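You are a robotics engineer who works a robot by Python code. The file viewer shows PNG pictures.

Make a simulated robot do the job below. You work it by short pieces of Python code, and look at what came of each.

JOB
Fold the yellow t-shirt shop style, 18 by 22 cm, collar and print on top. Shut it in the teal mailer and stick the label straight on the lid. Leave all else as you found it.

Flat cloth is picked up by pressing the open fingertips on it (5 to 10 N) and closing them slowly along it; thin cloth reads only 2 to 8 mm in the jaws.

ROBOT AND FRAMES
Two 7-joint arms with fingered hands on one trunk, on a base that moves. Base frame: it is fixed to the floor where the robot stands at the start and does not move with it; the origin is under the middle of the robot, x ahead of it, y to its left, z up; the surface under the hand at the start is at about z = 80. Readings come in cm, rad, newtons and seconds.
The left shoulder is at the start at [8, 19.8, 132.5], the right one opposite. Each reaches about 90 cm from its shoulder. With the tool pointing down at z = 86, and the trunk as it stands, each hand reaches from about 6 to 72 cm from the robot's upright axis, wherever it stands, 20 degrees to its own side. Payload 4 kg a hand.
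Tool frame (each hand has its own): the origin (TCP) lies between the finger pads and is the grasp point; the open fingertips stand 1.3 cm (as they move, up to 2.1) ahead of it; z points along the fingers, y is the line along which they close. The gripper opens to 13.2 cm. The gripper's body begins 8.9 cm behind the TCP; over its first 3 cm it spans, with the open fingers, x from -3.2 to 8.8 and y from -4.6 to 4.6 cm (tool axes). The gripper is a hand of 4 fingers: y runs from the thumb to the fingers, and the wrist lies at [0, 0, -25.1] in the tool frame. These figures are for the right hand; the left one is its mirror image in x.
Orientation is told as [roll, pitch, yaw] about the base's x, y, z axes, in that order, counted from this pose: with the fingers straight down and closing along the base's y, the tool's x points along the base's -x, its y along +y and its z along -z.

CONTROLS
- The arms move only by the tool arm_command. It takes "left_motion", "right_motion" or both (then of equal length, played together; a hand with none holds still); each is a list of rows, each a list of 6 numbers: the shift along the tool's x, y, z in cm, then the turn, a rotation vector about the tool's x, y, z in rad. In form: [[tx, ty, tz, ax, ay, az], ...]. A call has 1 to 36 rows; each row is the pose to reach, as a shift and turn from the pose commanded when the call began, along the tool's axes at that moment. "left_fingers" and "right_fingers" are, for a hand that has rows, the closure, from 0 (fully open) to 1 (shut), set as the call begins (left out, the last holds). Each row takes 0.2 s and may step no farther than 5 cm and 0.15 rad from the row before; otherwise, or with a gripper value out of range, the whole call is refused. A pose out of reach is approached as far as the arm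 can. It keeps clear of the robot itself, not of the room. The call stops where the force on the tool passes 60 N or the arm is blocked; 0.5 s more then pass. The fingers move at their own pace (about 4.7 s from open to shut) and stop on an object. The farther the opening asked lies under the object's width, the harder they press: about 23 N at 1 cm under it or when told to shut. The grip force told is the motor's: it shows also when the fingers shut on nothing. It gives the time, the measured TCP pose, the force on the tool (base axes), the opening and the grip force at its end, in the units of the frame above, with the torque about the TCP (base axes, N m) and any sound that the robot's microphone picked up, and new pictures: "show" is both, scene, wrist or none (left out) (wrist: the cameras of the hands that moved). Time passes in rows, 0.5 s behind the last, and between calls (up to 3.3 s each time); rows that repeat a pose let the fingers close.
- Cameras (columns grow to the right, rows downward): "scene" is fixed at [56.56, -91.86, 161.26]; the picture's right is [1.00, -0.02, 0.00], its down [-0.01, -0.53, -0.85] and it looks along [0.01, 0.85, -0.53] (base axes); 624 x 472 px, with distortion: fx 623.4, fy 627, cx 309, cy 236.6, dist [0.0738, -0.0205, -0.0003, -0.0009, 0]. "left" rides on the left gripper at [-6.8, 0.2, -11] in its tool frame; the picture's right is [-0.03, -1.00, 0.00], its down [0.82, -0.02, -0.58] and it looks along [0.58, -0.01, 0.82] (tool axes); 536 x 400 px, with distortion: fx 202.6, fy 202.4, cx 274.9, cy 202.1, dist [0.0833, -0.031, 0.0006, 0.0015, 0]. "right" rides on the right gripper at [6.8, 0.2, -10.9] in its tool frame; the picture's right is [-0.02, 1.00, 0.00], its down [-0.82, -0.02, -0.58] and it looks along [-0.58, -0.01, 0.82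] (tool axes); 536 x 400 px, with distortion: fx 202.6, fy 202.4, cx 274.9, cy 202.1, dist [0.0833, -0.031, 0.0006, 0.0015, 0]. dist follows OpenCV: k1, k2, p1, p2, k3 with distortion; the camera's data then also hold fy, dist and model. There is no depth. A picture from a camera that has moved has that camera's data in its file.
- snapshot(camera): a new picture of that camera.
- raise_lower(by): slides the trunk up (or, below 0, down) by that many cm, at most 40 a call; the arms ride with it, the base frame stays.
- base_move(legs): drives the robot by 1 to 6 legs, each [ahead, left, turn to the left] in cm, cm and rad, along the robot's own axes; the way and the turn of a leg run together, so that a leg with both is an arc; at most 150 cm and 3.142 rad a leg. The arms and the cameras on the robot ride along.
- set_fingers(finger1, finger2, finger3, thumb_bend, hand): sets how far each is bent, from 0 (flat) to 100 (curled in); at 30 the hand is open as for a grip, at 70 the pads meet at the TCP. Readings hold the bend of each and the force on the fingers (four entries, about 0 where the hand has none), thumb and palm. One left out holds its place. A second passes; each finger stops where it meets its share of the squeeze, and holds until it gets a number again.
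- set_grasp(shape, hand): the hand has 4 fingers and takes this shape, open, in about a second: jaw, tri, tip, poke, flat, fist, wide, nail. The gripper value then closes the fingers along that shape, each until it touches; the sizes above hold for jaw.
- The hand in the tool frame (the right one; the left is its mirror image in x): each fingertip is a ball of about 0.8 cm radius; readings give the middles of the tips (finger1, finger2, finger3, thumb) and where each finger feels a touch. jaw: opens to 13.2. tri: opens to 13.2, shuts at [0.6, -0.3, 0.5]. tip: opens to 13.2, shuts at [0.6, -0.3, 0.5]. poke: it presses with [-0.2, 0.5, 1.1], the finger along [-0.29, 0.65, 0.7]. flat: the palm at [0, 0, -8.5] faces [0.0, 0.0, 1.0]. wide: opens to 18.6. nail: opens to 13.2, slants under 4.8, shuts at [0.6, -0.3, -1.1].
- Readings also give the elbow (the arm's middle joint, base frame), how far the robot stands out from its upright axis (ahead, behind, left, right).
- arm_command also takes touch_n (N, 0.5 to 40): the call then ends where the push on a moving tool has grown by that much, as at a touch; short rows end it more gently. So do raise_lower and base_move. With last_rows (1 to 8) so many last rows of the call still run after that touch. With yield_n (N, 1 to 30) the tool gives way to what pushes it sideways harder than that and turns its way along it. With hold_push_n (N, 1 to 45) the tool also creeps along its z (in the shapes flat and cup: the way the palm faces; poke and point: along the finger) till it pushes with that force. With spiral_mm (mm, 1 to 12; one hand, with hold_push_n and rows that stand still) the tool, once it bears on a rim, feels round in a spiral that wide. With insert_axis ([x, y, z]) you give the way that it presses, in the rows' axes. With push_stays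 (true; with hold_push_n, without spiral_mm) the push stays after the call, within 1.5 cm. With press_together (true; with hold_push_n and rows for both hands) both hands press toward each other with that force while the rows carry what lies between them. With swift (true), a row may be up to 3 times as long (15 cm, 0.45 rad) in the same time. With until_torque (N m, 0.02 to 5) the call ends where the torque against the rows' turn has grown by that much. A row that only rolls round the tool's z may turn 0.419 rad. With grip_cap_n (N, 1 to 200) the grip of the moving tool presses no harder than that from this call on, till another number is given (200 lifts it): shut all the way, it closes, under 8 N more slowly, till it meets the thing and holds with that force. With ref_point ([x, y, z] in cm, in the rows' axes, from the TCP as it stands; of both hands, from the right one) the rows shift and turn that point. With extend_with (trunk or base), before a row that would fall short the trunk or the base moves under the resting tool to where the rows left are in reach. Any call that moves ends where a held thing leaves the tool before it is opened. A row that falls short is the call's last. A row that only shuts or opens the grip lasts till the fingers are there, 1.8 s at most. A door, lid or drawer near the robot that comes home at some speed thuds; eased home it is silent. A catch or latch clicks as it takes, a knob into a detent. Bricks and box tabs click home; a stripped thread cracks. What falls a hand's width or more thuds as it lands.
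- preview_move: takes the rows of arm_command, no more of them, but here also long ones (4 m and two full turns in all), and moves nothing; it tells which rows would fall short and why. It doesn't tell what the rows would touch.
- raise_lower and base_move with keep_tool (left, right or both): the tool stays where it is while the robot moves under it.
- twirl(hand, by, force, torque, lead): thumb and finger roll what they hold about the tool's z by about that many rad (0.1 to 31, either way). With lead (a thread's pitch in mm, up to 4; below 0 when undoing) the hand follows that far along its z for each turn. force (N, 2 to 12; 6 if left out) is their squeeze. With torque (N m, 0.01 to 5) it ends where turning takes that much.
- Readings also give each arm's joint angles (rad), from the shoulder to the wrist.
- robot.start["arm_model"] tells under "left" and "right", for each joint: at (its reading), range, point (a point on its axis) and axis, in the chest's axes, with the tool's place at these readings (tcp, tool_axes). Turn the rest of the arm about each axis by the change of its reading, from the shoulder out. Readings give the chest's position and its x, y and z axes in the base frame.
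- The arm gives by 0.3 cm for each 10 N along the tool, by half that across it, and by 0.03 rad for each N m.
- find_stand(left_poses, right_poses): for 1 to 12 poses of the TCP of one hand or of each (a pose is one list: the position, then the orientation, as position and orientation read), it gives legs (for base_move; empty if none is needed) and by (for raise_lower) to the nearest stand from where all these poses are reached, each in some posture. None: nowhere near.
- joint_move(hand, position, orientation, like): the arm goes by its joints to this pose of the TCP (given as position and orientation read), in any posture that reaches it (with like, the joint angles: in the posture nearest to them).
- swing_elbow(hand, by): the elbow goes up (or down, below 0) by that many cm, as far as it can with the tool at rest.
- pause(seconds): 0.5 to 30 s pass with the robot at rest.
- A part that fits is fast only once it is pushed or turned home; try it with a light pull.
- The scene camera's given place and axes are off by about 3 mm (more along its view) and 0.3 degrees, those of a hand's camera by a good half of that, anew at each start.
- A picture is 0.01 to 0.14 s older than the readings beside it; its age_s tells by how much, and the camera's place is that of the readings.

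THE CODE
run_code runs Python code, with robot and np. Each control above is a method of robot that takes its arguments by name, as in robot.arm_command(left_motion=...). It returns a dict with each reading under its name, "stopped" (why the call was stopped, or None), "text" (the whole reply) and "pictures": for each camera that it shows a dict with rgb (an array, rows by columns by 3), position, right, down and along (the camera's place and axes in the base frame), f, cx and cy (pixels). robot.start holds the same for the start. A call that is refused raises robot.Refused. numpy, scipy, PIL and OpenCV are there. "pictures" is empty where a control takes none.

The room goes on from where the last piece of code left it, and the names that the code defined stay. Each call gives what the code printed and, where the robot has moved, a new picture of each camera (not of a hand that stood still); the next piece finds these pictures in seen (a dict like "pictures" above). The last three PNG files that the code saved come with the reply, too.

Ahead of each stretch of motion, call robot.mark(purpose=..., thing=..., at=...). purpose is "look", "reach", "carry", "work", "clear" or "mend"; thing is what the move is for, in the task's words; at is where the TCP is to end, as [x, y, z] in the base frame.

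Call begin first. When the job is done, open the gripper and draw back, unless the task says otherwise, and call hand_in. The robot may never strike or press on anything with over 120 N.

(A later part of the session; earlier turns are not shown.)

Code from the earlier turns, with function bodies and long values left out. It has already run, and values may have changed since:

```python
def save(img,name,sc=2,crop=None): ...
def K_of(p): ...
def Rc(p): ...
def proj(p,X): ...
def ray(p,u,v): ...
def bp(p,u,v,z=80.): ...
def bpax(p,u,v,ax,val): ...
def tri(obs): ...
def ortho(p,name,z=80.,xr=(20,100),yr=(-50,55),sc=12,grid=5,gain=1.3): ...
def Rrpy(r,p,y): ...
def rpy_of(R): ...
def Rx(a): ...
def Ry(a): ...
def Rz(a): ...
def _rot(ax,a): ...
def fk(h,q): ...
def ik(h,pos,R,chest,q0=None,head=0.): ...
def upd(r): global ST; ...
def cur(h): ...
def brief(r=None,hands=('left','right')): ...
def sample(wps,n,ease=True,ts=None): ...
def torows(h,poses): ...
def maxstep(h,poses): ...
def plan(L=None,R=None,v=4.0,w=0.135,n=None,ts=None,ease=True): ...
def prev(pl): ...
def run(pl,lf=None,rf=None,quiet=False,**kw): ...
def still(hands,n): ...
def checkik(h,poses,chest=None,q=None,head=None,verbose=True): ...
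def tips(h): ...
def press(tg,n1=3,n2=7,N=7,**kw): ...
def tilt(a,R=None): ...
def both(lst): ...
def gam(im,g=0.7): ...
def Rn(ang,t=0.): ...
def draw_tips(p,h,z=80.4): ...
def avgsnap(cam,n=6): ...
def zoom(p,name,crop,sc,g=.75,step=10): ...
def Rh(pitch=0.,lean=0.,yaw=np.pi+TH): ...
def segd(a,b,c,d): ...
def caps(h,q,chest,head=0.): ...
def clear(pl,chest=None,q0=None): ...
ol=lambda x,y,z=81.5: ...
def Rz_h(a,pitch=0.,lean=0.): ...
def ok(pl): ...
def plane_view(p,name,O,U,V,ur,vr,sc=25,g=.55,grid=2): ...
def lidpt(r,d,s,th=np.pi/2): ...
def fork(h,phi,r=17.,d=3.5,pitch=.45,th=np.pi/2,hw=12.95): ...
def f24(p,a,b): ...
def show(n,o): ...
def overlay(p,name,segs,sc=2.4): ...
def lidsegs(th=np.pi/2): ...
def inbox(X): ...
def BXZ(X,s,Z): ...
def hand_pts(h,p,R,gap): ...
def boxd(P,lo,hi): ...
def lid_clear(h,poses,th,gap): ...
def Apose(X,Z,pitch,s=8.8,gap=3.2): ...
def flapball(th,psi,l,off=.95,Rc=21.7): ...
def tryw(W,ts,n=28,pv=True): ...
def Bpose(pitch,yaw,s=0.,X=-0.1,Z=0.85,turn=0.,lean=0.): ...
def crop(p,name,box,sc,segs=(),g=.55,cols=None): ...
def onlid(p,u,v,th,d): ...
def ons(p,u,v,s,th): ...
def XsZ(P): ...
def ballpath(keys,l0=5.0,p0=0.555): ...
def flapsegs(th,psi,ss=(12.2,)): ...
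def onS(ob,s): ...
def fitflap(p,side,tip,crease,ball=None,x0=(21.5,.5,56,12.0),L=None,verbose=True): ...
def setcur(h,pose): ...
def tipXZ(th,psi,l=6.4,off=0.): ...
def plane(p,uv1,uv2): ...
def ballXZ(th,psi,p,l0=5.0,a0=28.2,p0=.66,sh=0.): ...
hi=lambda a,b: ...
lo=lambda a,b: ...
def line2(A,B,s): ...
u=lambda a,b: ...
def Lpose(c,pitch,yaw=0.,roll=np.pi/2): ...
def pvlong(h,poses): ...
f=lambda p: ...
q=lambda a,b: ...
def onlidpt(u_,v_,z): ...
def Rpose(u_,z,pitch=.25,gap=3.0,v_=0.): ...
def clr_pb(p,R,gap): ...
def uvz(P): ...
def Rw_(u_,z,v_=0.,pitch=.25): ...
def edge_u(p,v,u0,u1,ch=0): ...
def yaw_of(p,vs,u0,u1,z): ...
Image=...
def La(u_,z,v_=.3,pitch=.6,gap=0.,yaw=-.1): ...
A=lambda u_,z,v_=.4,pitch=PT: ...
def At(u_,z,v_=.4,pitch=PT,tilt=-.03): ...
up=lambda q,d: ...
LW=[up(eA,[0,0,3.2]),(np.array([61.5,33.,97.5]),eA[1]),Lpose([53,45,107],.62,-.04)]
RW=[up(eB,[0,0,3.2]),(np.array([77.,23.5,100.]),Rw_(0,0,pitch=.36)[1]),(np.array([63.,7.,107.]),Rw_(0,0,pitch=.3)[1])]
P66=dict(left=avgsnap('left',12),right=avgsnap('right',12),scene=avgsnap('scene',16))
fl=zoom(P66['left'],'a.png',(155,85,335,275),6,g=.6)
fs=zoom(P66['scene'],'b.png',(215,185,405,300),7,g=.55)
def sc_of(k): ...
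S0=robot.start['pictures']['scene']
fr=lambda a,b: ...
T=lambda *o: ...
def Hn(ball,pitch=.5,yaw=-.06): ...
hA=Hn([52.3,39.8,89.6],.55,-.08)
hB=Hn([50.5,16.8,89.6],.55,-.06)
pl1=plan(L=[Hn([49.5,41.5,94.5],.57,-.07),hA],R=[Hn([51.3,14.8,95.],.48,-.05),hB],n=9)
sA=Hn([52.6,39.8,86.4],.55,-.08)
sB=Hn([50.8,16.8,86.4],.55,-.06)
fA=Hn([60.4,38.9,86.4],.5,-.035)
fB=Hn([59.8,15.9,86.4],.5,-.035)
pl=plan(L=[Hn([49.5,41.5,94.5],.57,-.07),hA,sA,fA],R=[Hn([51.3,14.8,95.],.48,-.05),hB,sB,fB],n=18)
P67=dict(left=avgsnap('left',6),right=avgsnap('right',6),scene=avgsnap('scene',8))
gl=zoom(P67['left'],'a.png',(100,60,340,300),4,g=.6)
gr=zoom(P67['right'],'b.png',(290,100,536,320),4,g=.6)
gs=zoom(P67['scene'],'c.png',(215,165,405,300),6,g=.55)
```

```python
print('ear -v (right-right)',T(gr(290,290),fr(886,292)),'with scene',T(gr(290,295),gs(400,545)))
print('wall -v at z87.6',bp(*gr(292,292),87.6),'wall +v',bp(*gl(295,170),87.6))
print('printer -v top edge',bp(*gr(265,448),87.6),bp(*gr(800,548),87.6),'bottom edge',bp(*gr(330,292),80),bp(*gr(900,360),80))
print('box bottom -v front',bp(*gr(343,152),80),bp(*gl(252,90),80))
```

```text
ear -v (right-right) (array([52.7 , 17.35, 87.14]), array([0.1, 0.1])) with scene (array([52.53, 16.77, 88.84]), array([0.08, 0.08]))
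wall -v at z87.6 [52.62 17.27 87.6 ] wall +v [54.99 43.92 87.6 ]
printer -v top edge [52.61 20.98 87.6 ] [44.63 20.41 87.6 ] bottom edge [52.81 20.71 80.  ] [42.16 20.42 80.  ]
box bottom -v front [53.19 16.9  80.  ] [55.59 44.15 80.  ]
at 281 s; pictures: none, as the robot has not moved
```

```python
setcur('left',hA); setcur('right',hB)
mA=Hn([53.7,39.8,86.3],.55,-.08); mB=Hn([51.9,16.8,86.3],.55,-.06)
sA=Hn([52.7,39.8,86.8],.55,-.08); sB=Hn([50.9,16.8,86.8],.55,-.06)
fA=Hn([60.35,39.0,86.3],.55,-.035); fB=Hn([59.8,16.1,86.3],.55,-.035)
pl=plan(L=[sA,mA,fA],R=[sB,mB,fB],n=20,ts=[0,2.9,4.2,12.5])
robot.mark(purpose='mend',thing='teal mailer',at=[float(x) for x in fA[0]])
if ok(pl):
    r=run(pl,touch_n=12)
    print(np.round(tips('left'),2)); print(np.round(tips('right'),2))
    P68=dict(left=avgsnap('left',6),right=avgsnap('right',6),scene=avgsnap('scene',8))
    gl=zoom(P68['left'],'a.png',(100,60,400,330),3,g=.6); gr=zoom(P68['right'],'b.png',(200,100,480,340),4,g=.6); gs=zoom(P68['scene'],'c.png',(215,165,445,300),6,g=.55)
```

```text
20 rows: every row is in reach
left fingertips at the last pose, as now bent (base frame): [[60.3, 40.8, 86.2], [60.3, 37.2, 86.3], [72.9, 36.8, 94.1], [73.0, 40.5, 94.0]]
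right fingertips at the last pose, as now bent (base frame): [[59.7, 14.4, 86.2], [59.8, 18.0, 86.2], [72.4, 17.5, 94.0], [72.3, 13.9, 94.0]]
t 286.7 stopped None base [9.46, 27.2, -0.001] chest [9.39, 27.05, 132.19]
  left [66.39, 38.82, 90.65] [-0.548, 0.003, 1.532] F [-0.7, -1.9, -0.4] gap 13.16 grip 0.0 ff [0.1, 0.0, 0.1, 0.0, 0.0, 0.0]
  right [65.81, 15.96, 90.5] [-0.553, -0.002, 1.536] F [-1.3, 0.3, 0.4] gap 13.12 grip 0.0 ff [0.0, 0.5, 0.0, 0.0, 0.1, 0.0]
[[60.31 40.83 86.33]
 [60.26 37.23 86.43]
 [72.96 36.79 94.05]
 [73.01 40.5  94.1 ]]
[[59.68 14.4  86.16]
 [59.76 18.05 86.14]
 [72.45 17.51 93.95]
 [72.37 13.92 93.95]]
at 287 s; pictures: scene, right, left, a.png, b.png, c.png
```

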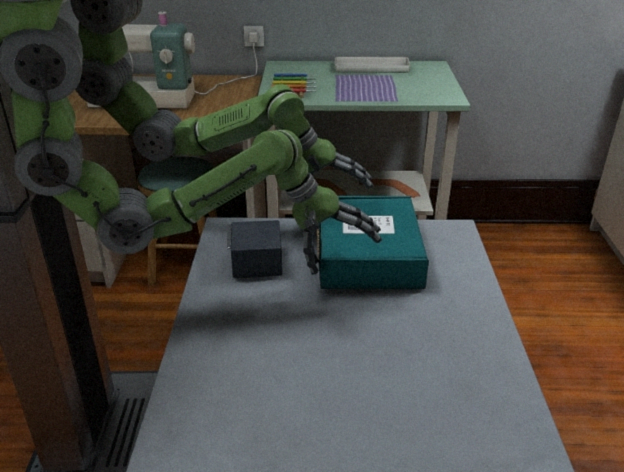

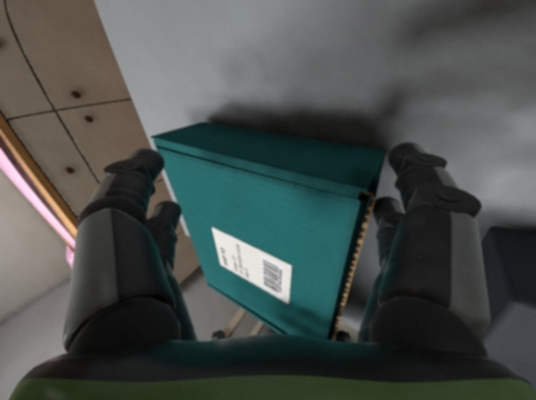

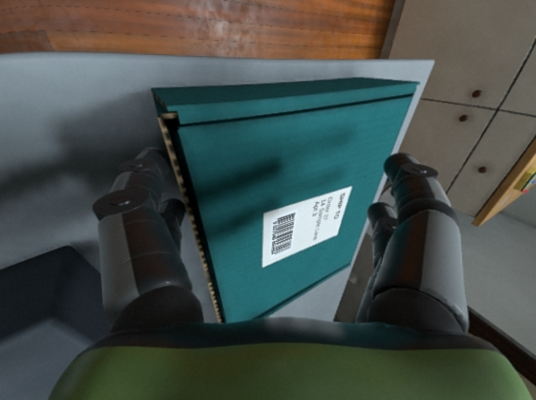

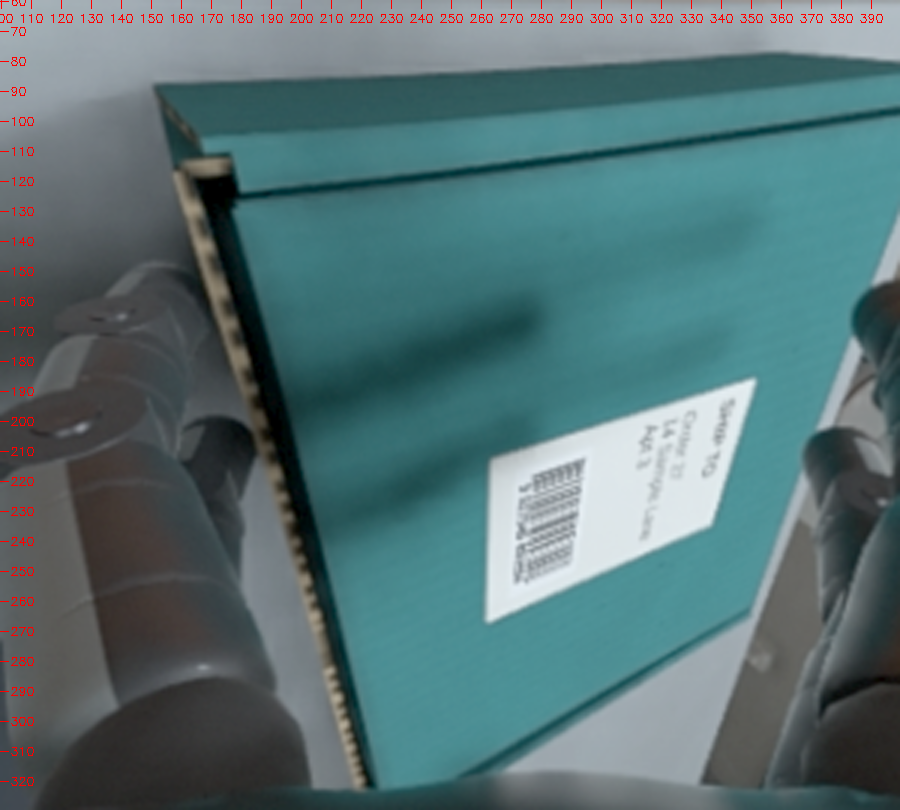

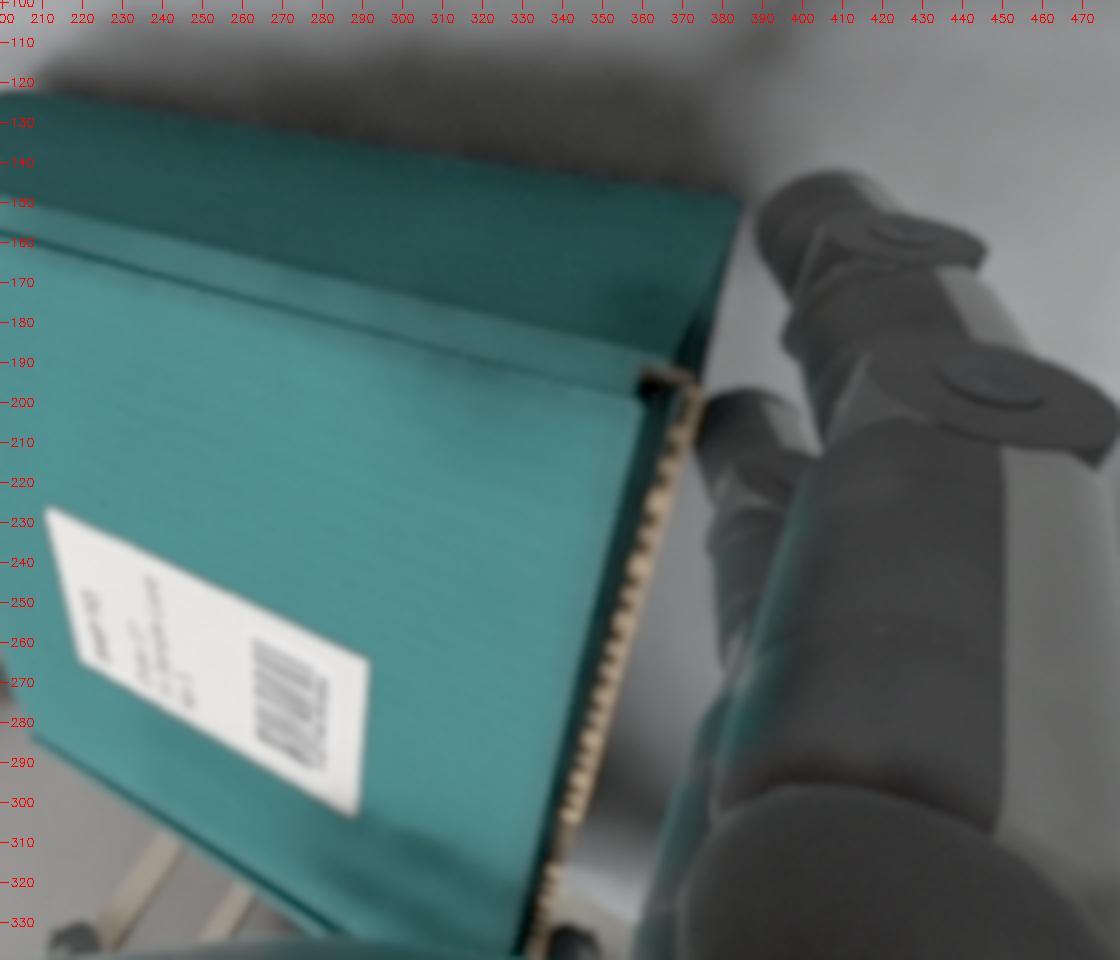

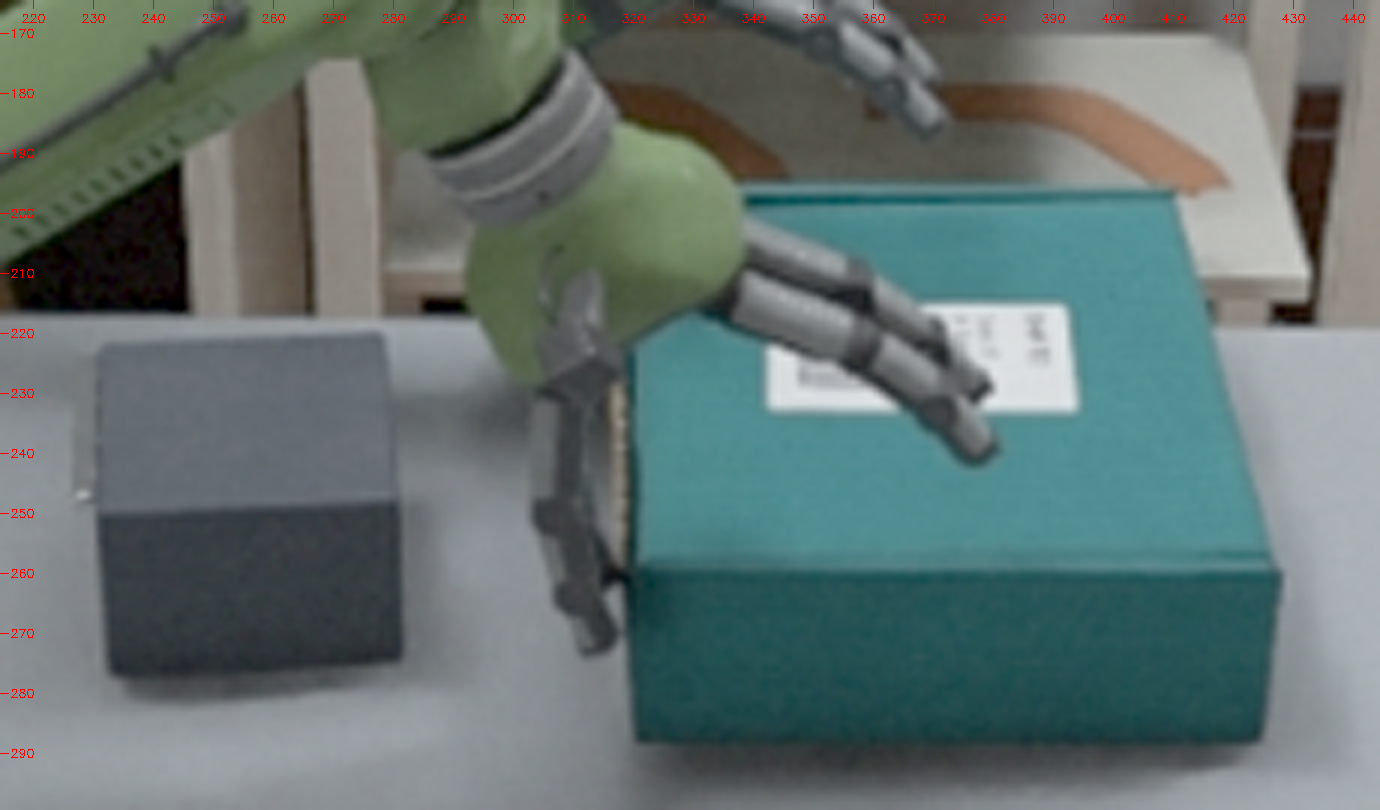

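```python
setcur('left',fA); setcur('right',fB)
k1=Hn([60.05,39.0,86.2],.3,-.035); k2=Hn([60.05,39.0,85.95],.095,-.035)
pl=plan(L=[k1,k2],n=10)
robot.mark(purpose='mend',thing='mailer front wall',at=[float(x) for x in k2[0]])
Q=clear(plan(L=[k1,k2],R=[fB,fB],n=10))
if ok(pl):
    r=run(pl,touch_n=20); print(np.round(tips('left'),2))
    if r['stopped'] is None and r['left_force'][2]>6:
        setcur('left',k2); k3=up(k2,[.3,0,.1])
        r=run(plan(L=[k3,k3],n=6,ts=[0,.6,1],ease=False),lf=1-11.2/13.2); print(np.round(tips('left'),2))
    P69=dict(left=avgsnap('left',6),right=avgsnap('right',6),scene=avgsnap('scene',8))
    gl=zoom(P69['left'],'a.png',(60,60,400,330),3,g=.6); gr=zoom(P69['right'],'b.png',(200,100,480,340),4,g=.6); gs=zoom(P69['scene'],'c.png',(215,165,445,300),6,g=.55)
```

```text
left err [0. 0. 0. 0. 0. 0. 0. 0. 0. 0.] qend [-0.16  0.15  0.75  0.93  2.38  2.15 -0.62]
right err [0. 0. 0. 0. 0. 0. 0. 0. 0. 0.] qend [-0.25 -0.15  0.57  1.61  2.43  1.81 -0.31]
clear [10.9 10.9 10.9 11.  11.1 11.3 11.5 11.8 12.  12.1]
10 rows: every row is in reach
left fingertips at the last pose, as now bent (base frame): [[60.0, 40.8, 85.9], [60.0, 37.2, 85.9], [74.7, 36.7, 87.4], [74.9, 40.4, 87.4]]
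t 289.6 stopped None base [9.46, 27.2, -0.001] chest [9.26, 27.04, 132.2]
  left [67.39, 38.68, 87.7] [-0.112, 0.0, 1.536] F [-2.2, 2.0, 7.8] gap 13.12 grip 0.1 ff [0.0, 0.1, 3.4, 0.0, 4.5, 0.0]
[[60.06 40.73 86.38]
 [60.05 37.12 86.43]
 [74.84 36.66 88.06]
 [74.93 40.29 88.06]]
t 291.3 stopped None base [9.46, 27.2, -0.001] chest [9.13, 27.02, 132.2]
  left [67.64, 38.68, 87.93] [-0.124, 0.0, 1.534] F [-3.6, 1.6, 10.3] gap 12.14 grip 9.2 ff [5.0, 4.5, 7.3, 0.0, 4.9, 0.0]
[[61.22 40.74 86.39]
 [61.06 37.1  86.37]
 [73.96 36.62 88.09]
 [74.22 40.36 88.08]]
at 291 s; pictures: scene, left, a.png, b.png, c.png
```

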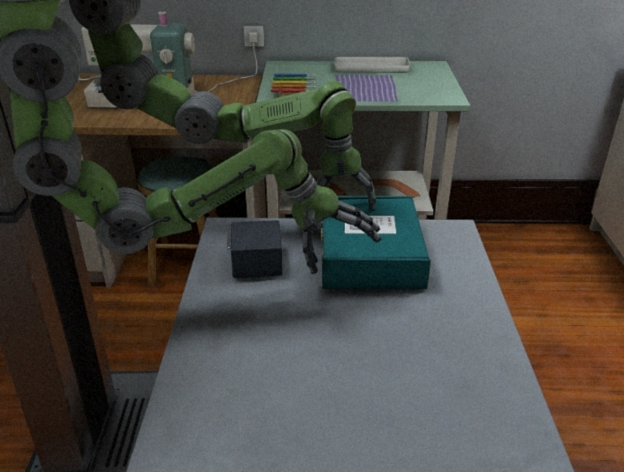

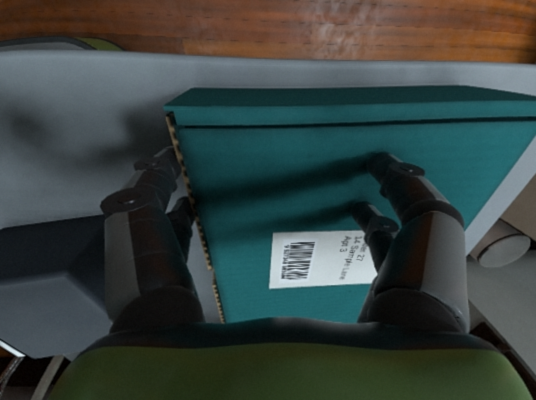

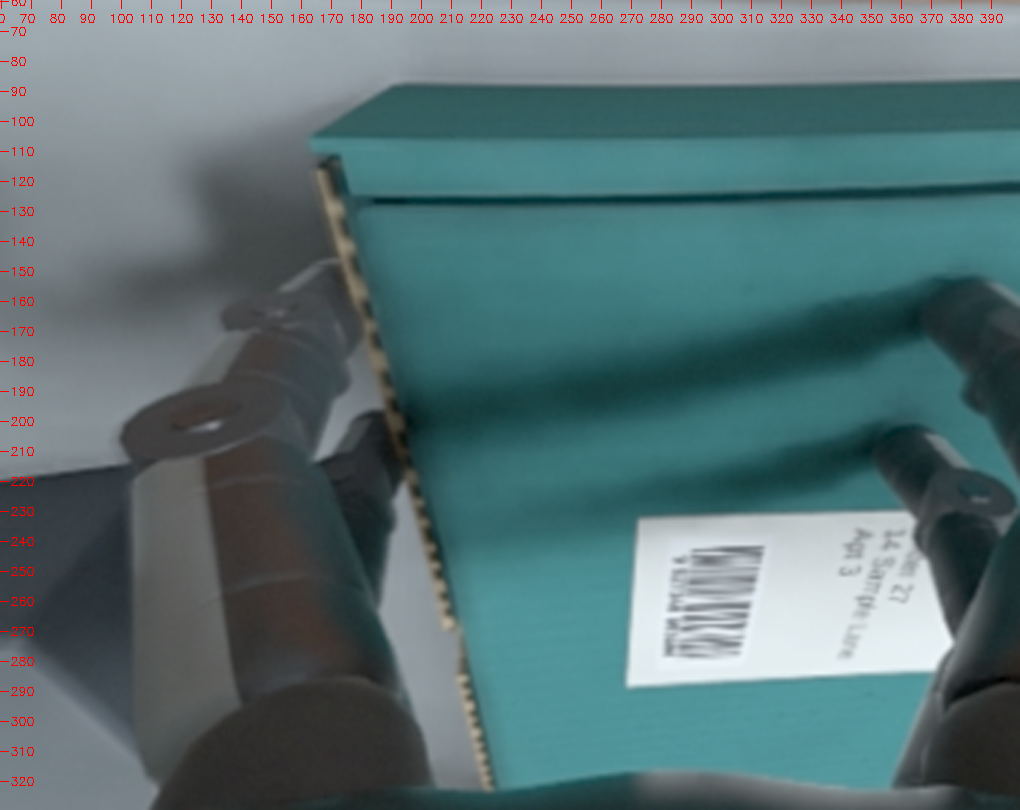

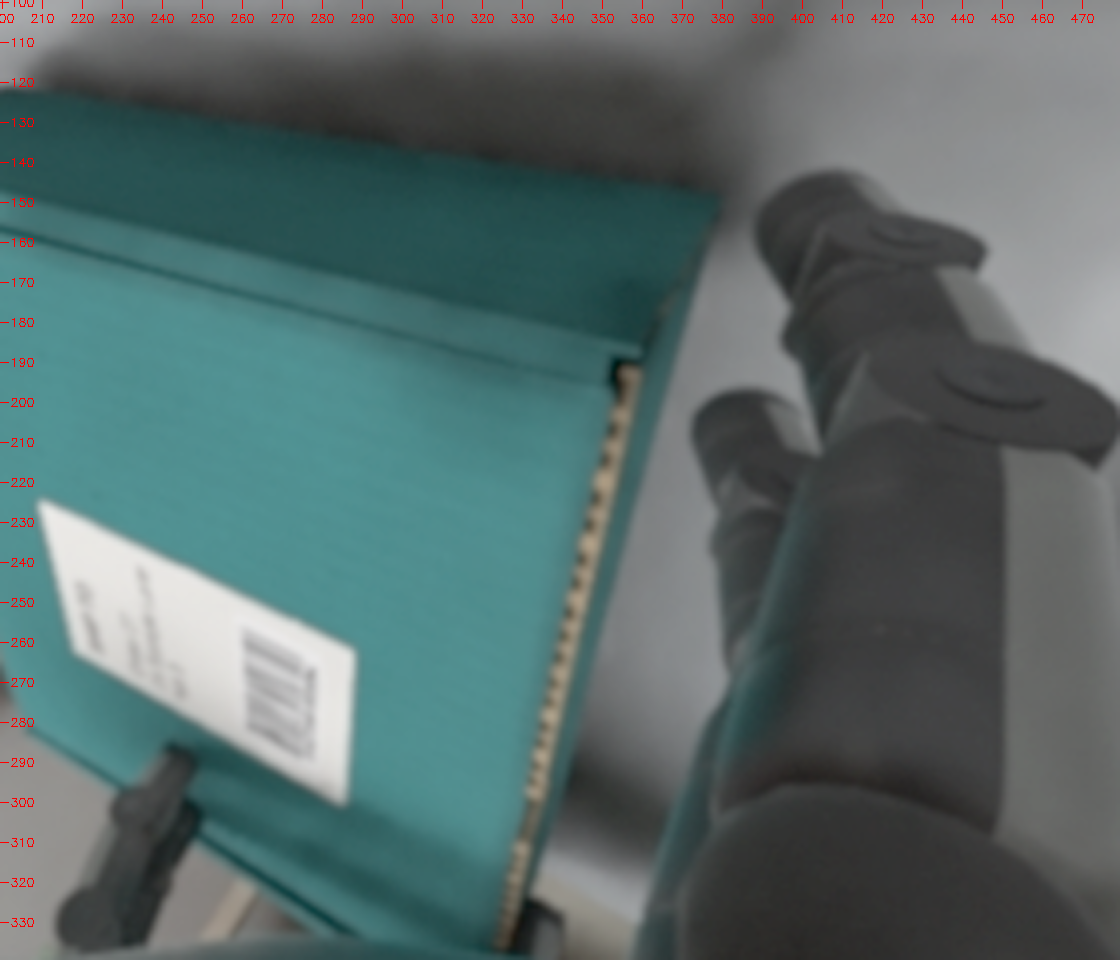

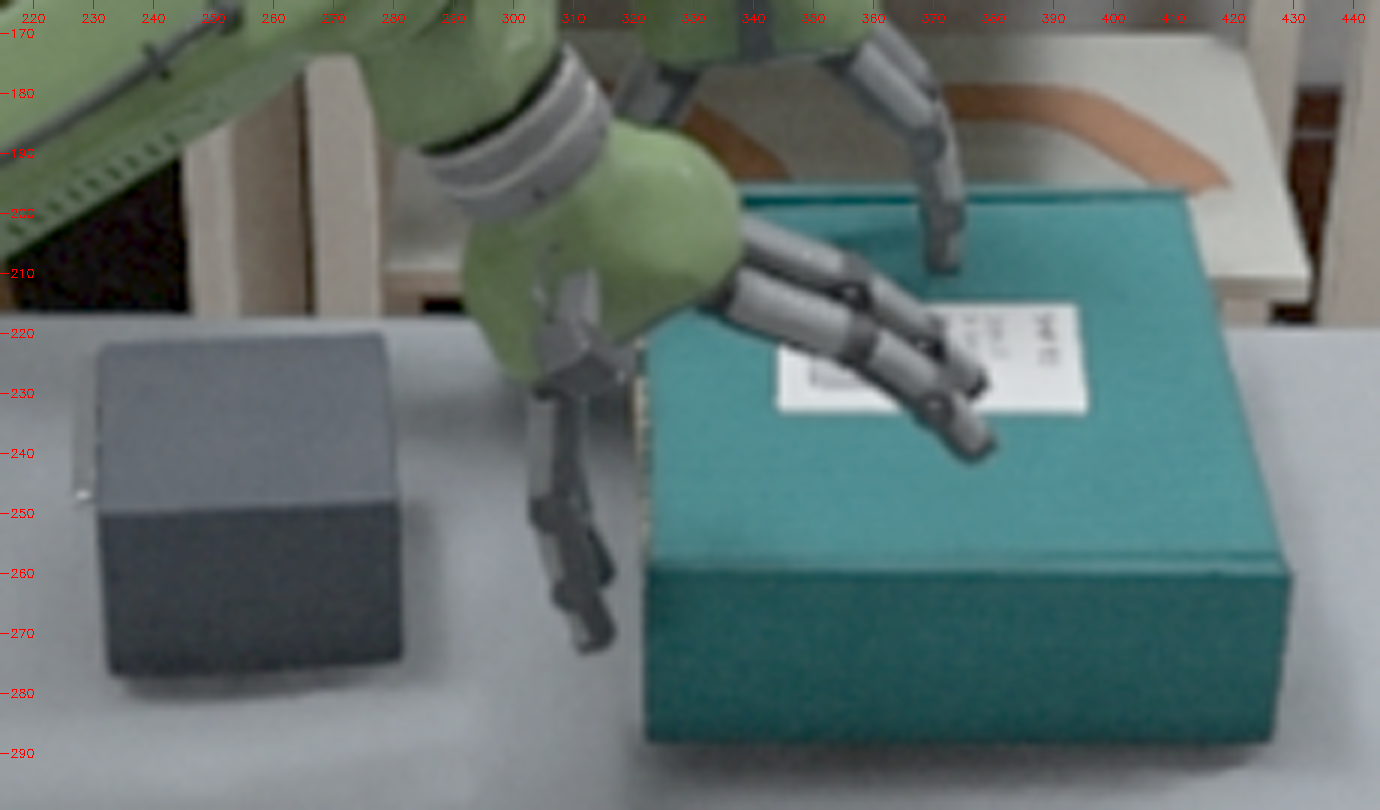

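```python
setcur('left',k3); setcur('right',fB)
e1=Hn([59.7,39.0,86.3],.17,-.035); e2=Hn([58.0,39.0,86.9],.3,-.035)
pl=plan(L=[e1,e2],n=9,ts=[0,1,2])
robot.mark(purpose='clear',thing='teal mailer',at=[float(x) for x in e2[0]])
if ok(pl):
    r=run(pl); print(np.round(tips('left'),2))
    P70=dict(left=avgsnap('left',8),right=avgsnap('right',8),scene=avgsnap('scene',8))
    gl=zoom(P70['left'],'a.png',(120,60,420,330),3,g=.6); gr=zoom(P70['right'],'b.png',(200,100,480,340),4,g=.6); gs=zoom(P70['scene'],'c.png',(215,165,445,300),6,g=.55)
```

```text
9 rows: every row is in reach
left fingertips at the last pose, as now bent (base frame): [[59.0, 40.8, 87.0], [58.9, 37.2, 86.9], [71.0, 36.7, 90.8], [71.3, 40.4, 90.8]]
t 293.1 stopped stopped in row 7 (left hand): the held thing left the tool; the commanded pose is now the measured one base [9.46, 27.2, -0.001] chest [9.38, 27.05, 132.19]
  left [66.27, 38.7, 88.71] [-0.227, 0.002, 1.534] F [1.6, 1.5, -0.2] gap 10.74 grip 0.1 ff [0.0, 0.0, 0.1, 0.1, 0.0, 0.0]
[[60.24 40.72 86.81]
 [60.08 37.07 86.78]
 [72.52 36.65 89.68]
 [72.6  40.38 89.51]]
at 293 s; pictures: scene, left, a.png, b.png, c.png
```

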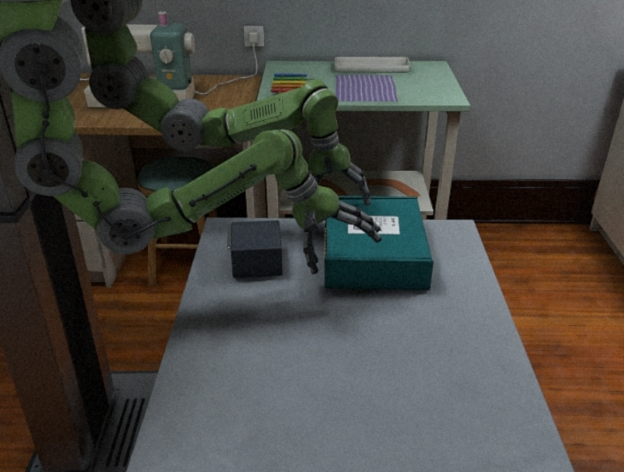

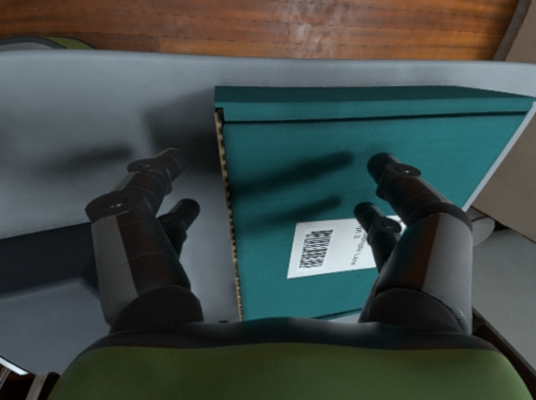

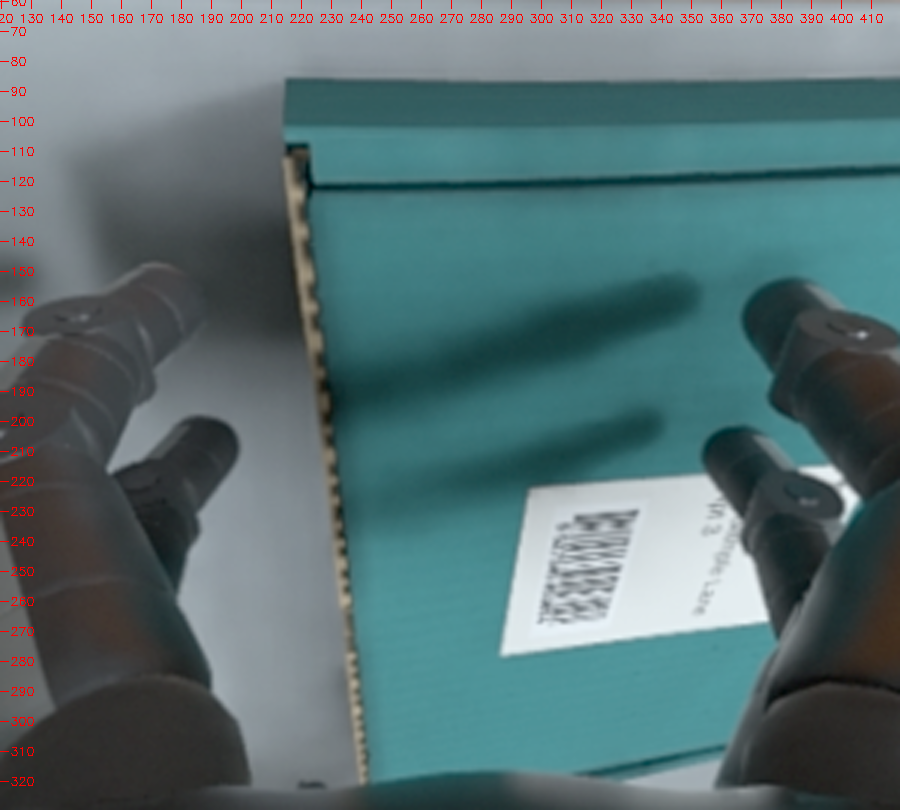

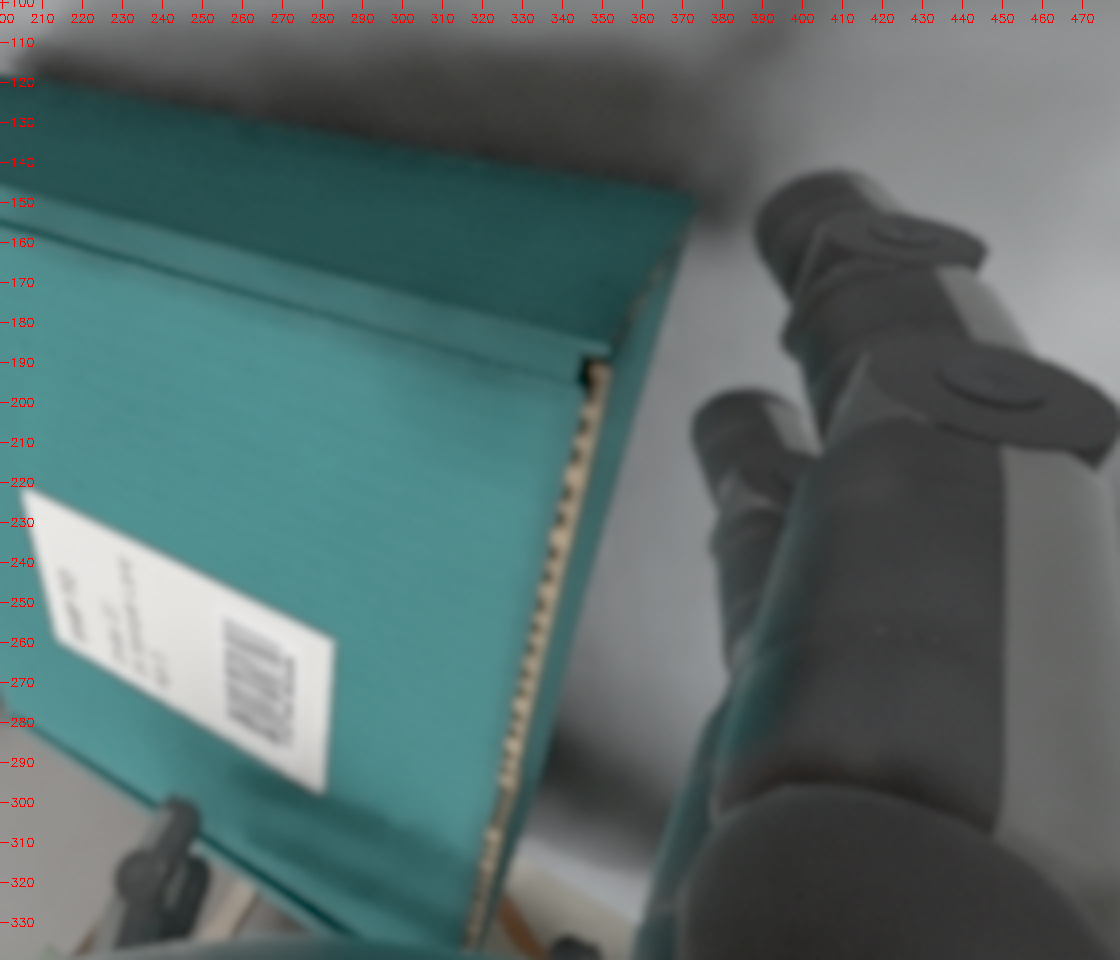

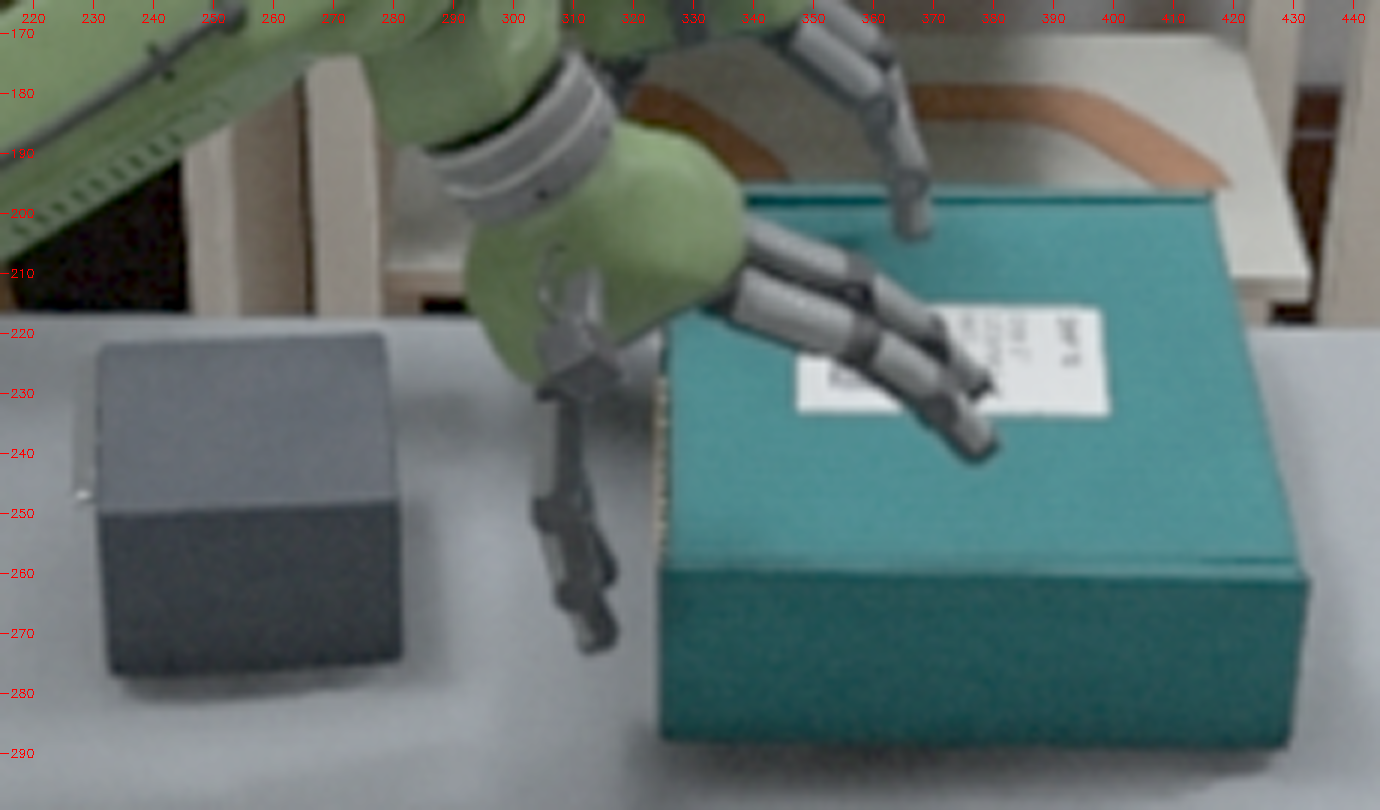

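```python
setcur('right',fB)
cl=cur('left')
LW2=[up(cl,[-1.2,0,5.]),(cl[0]+np.array([-11,4.5,17.]),Hn([0,0,0],.5,-.035)[1])]
RW2=[up(fB,[-.9,-.6,5.]),up(fB,[-11,-7.,15.5])]
pl=plan(L=LW2,R=RW2,n=11)
robot.mark(purpose='clear',thing='teal mailer',at=[float(x) for x in LW2[-1][0]])
Q=clear(pl)
if ok(pl):
    r=run(pl,lf=0.,rf=0.)
    P71=dict(left=avgsnap('left',12),right=avgsnap('right',12),scene=avgsnap('scene',12))
    gl=zoom(P71['left'],'a.png',(190,80,400,290),5,g=.6); gr=zoom(P71['right'],'b.png',(160,130,380,320),5,g=.6); gs=zoom(P71['scene'],'c.png',(215,165,445,300),6,g=.55)
```

```text
left err [0. 0. 0. 0. 0. 0. 0. 0. 0. 0. 0.] qend [-0.12 -0.66  1.31  1.75  2.16  2.44 -0.88]
right err [0. 0. 0. 0. 0. 0. 0. 0. 0. 0. 0.] qend [-0.08 -0.59  1.15  1.91  2.1   2.48 -0.89]
clear [11.2 11.4 11.6 12.1 12.9 14.1 15.7 17.7 19.9 21.5 22.3]
11 rows: every row is in reach
left fingertips at the last pose, as now bent (base frame): [[50.0, 45.2, 102.2], [49.8, 41.6, 102.2], [61.1, 41.2, 108.3], [61.1, 44.9, 108.2]]
right fingertips at the last pose, as now bent (base frame): [[48.6, 7.4, 101.7], [48.8, 11.0, 101.7], [61.3, 10.5, 109.5], [61.1, 6.9, 109.4]]
t 295.8 stopped None base [9.46, 27.2, -0.001] chest [9.28, 27.05, 132.19]
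  left [55.28, 43.26, 105.75] [-0.497, -0.002, 1.536] F [-0.1, 1.5, -0.4] gap 13.02 grip 0.1 ff [0.0, 0.1, 0.0, 0.0, 0.0, 0.1]
  right [54.76, 8.96, 106.08] [-0.555, -0.004, 1.536] F [0.3, -1.0, -1.5] gap 13.09 grip 0.1 ff [0.1, 0.1, 0.1, 0.1, 0.0, 0.0]
at 296 s; pictures: scene, right, left, a.png, b.png, c.png
```

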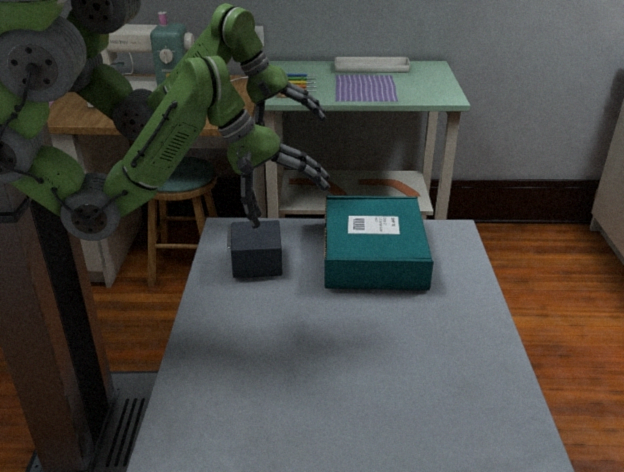

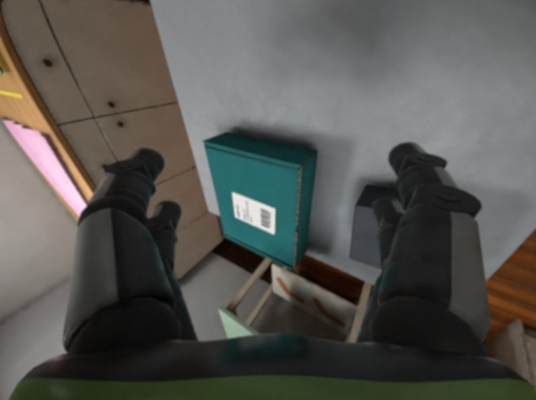

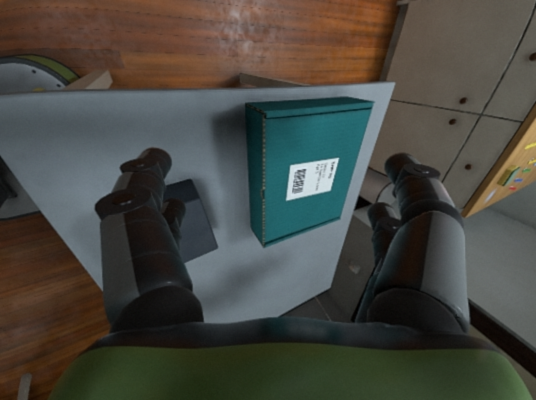

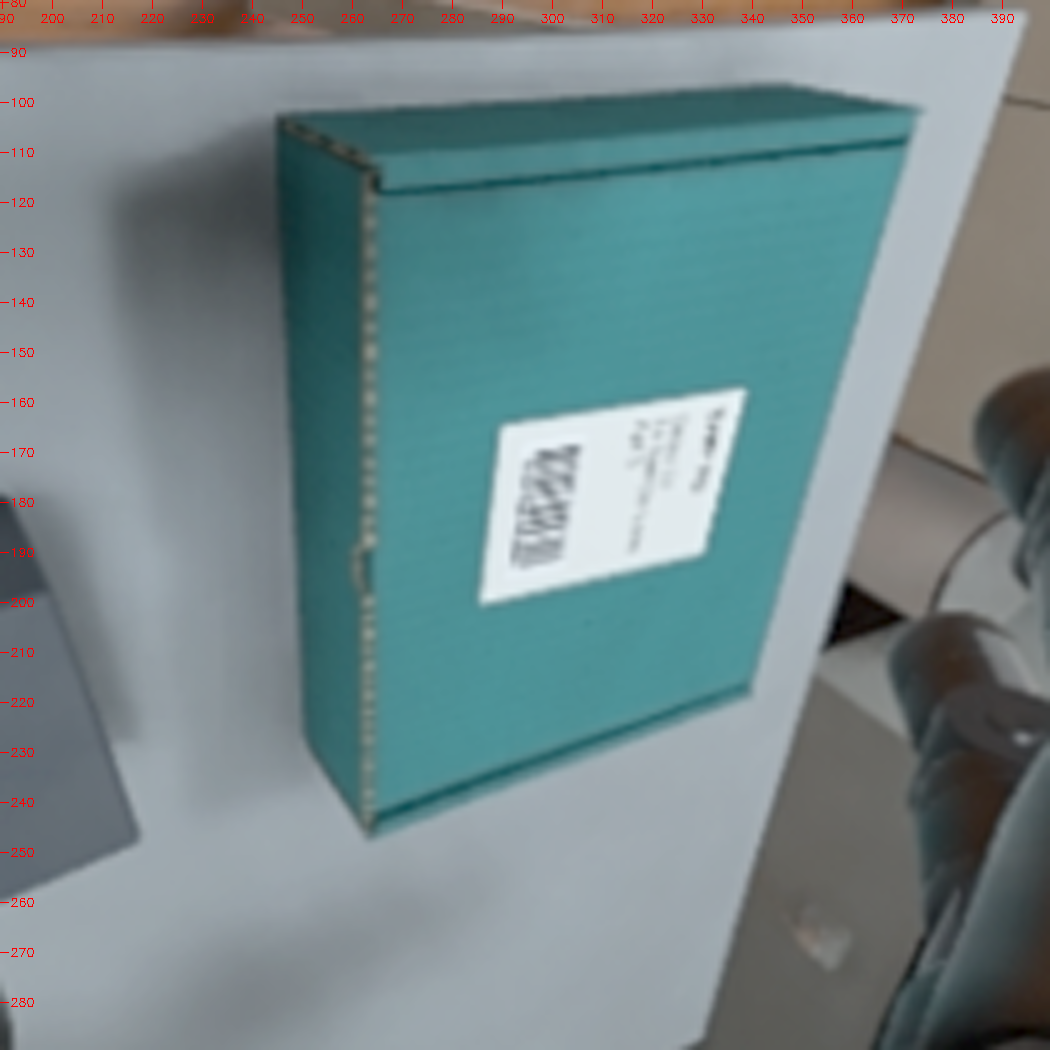

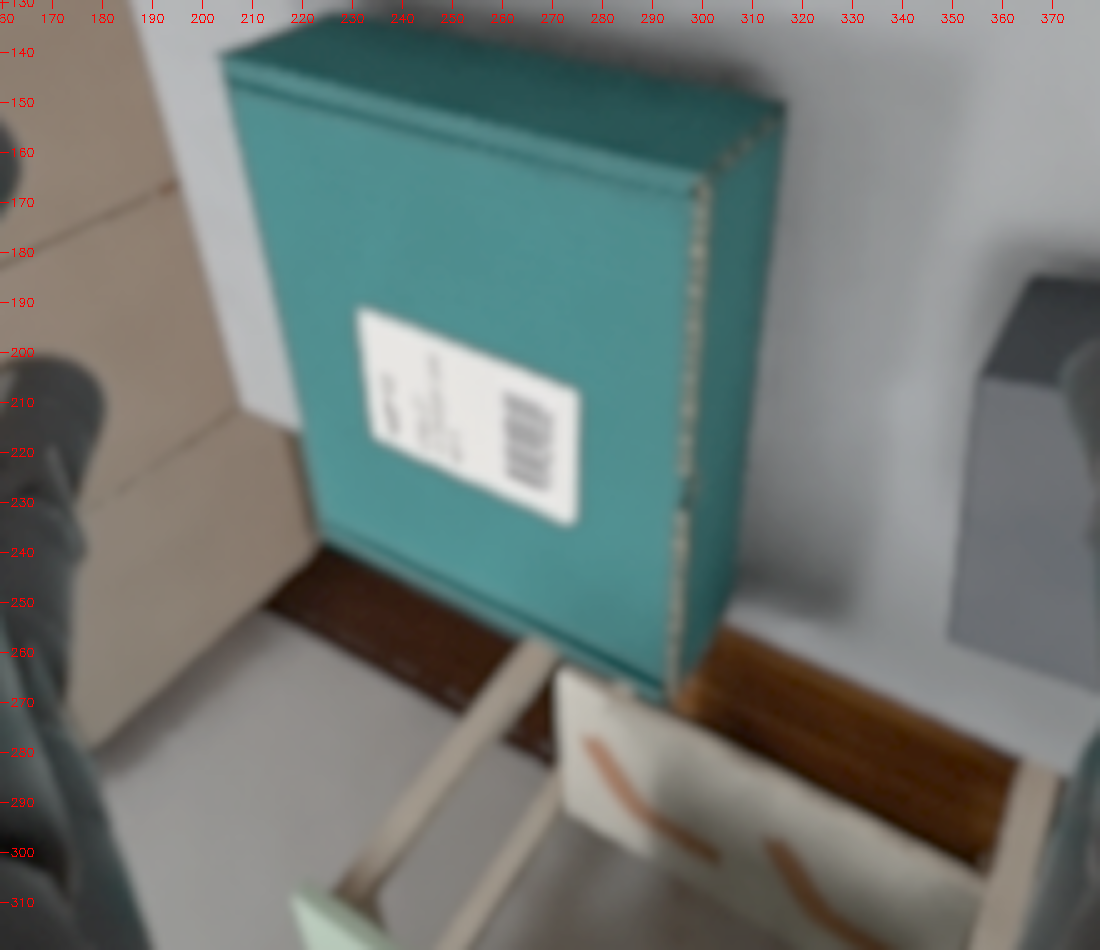

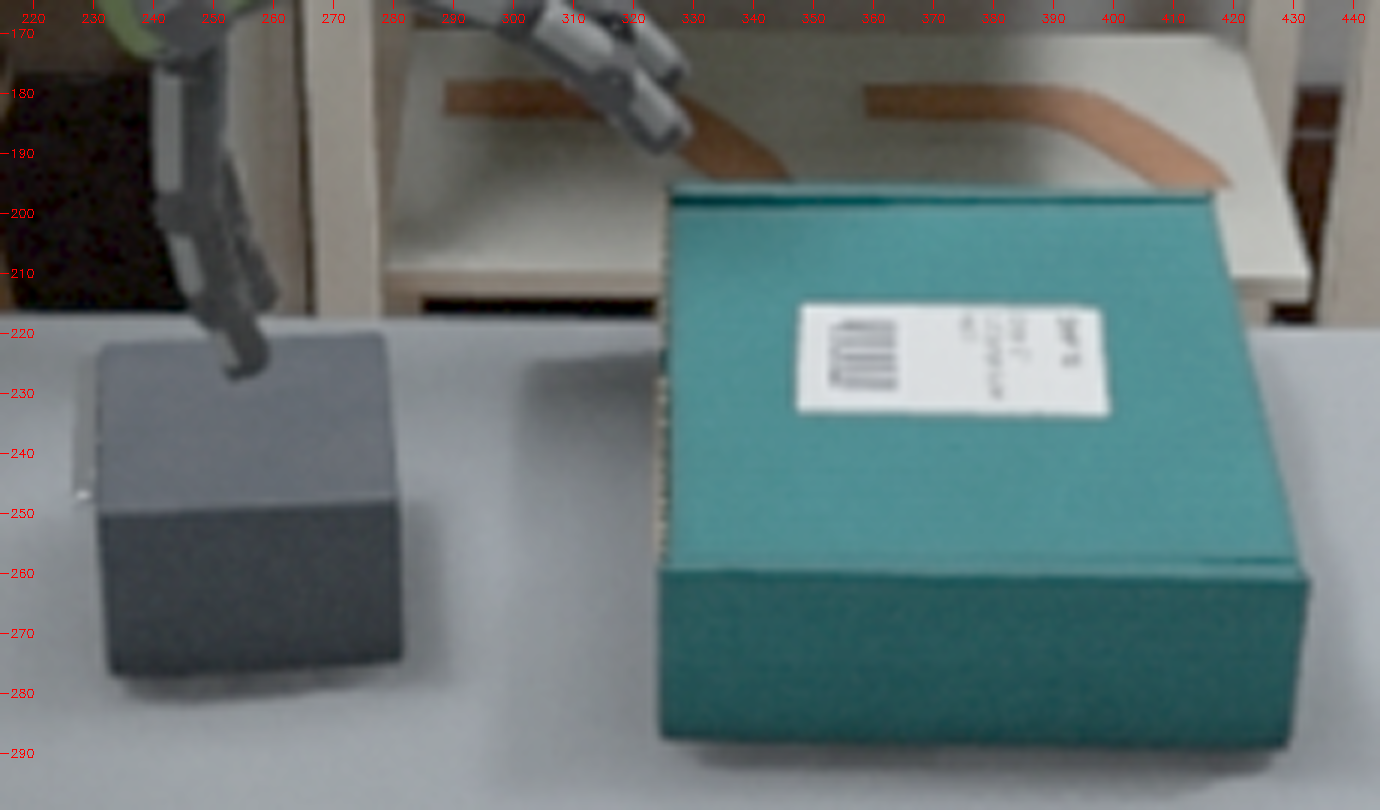

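```python
Lb=np.array([tri(o)[0] for o in [
 (gl(500,424),gr(576,527),gs(802,304)),(gl(480,606),gr(581,390),gs(796,411)),
 (gl(704,552),gr(357,305),gs(1111,416)),(gl(747,387),gr(370,437),gs(1101,309))]])
Bx=np.array([tri(o)[0] for o in [
 (gl(366,163),gr(670,712),gs(669,183)),(gl(370,837),gr(705,172),gs(661,570)),
 (gl(749,697),gr(220,54),gs(1309,579)),(gl(923,107),gr(322,543),gs(1213,188))]])
def yw(C):
    a=(C[3]+C[2]-C[0]-C[1])/2; b=(C[0]+C[3]-C[1]-C[2])/2
    return np.arctan2(a[1],a[0]),np.arctan2(-b[0],b[1]),np.linalg.norm(a),np.linalg.norm(b)
print(np.round(Lb,2),np.round(Bx,2)); print('label',np.round(yw(Lb),3),Lb.mean(0)); print('box',np.round(yw(Bx),3),Bx.mean(0))
print('orig corners',bp(S0,317.8,289.3,80),bp(S0,422.7,290.3,80),'now',bp(*gs(661,739),80),bp(*gs(1287,749),80))
im=np.hstack([gam(S0['rgb'],.7),gam(P71['scene']['rgb'],.7)]); Image.fromarray(im).save('a.png')
```

```text
[[67.99 34.54 87.75]
 [67.32 26.77 87.66]
 [78.88 25.75 87.88]
 [79.54 33.4  88.04]] [[63.05 43.67 88.26]
 [61.92 16.22 87.72]
 [84.1  15.1  87.75]
 [85.2  42.82 88.24]]
label [-0.09 -0.09 11.61  7.74] [73.43 30.11 87.83]
box [-0.04 -0.04 22.19 27.62] [73.57 29.45 87.99]
orig corners [60.34 16.75 80.  ] [82.98 16.05 80.  ] now [61.85 17.32 80.  ] [84.39 16.37 80.  ]
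at 296 s; pictures: a.png
```

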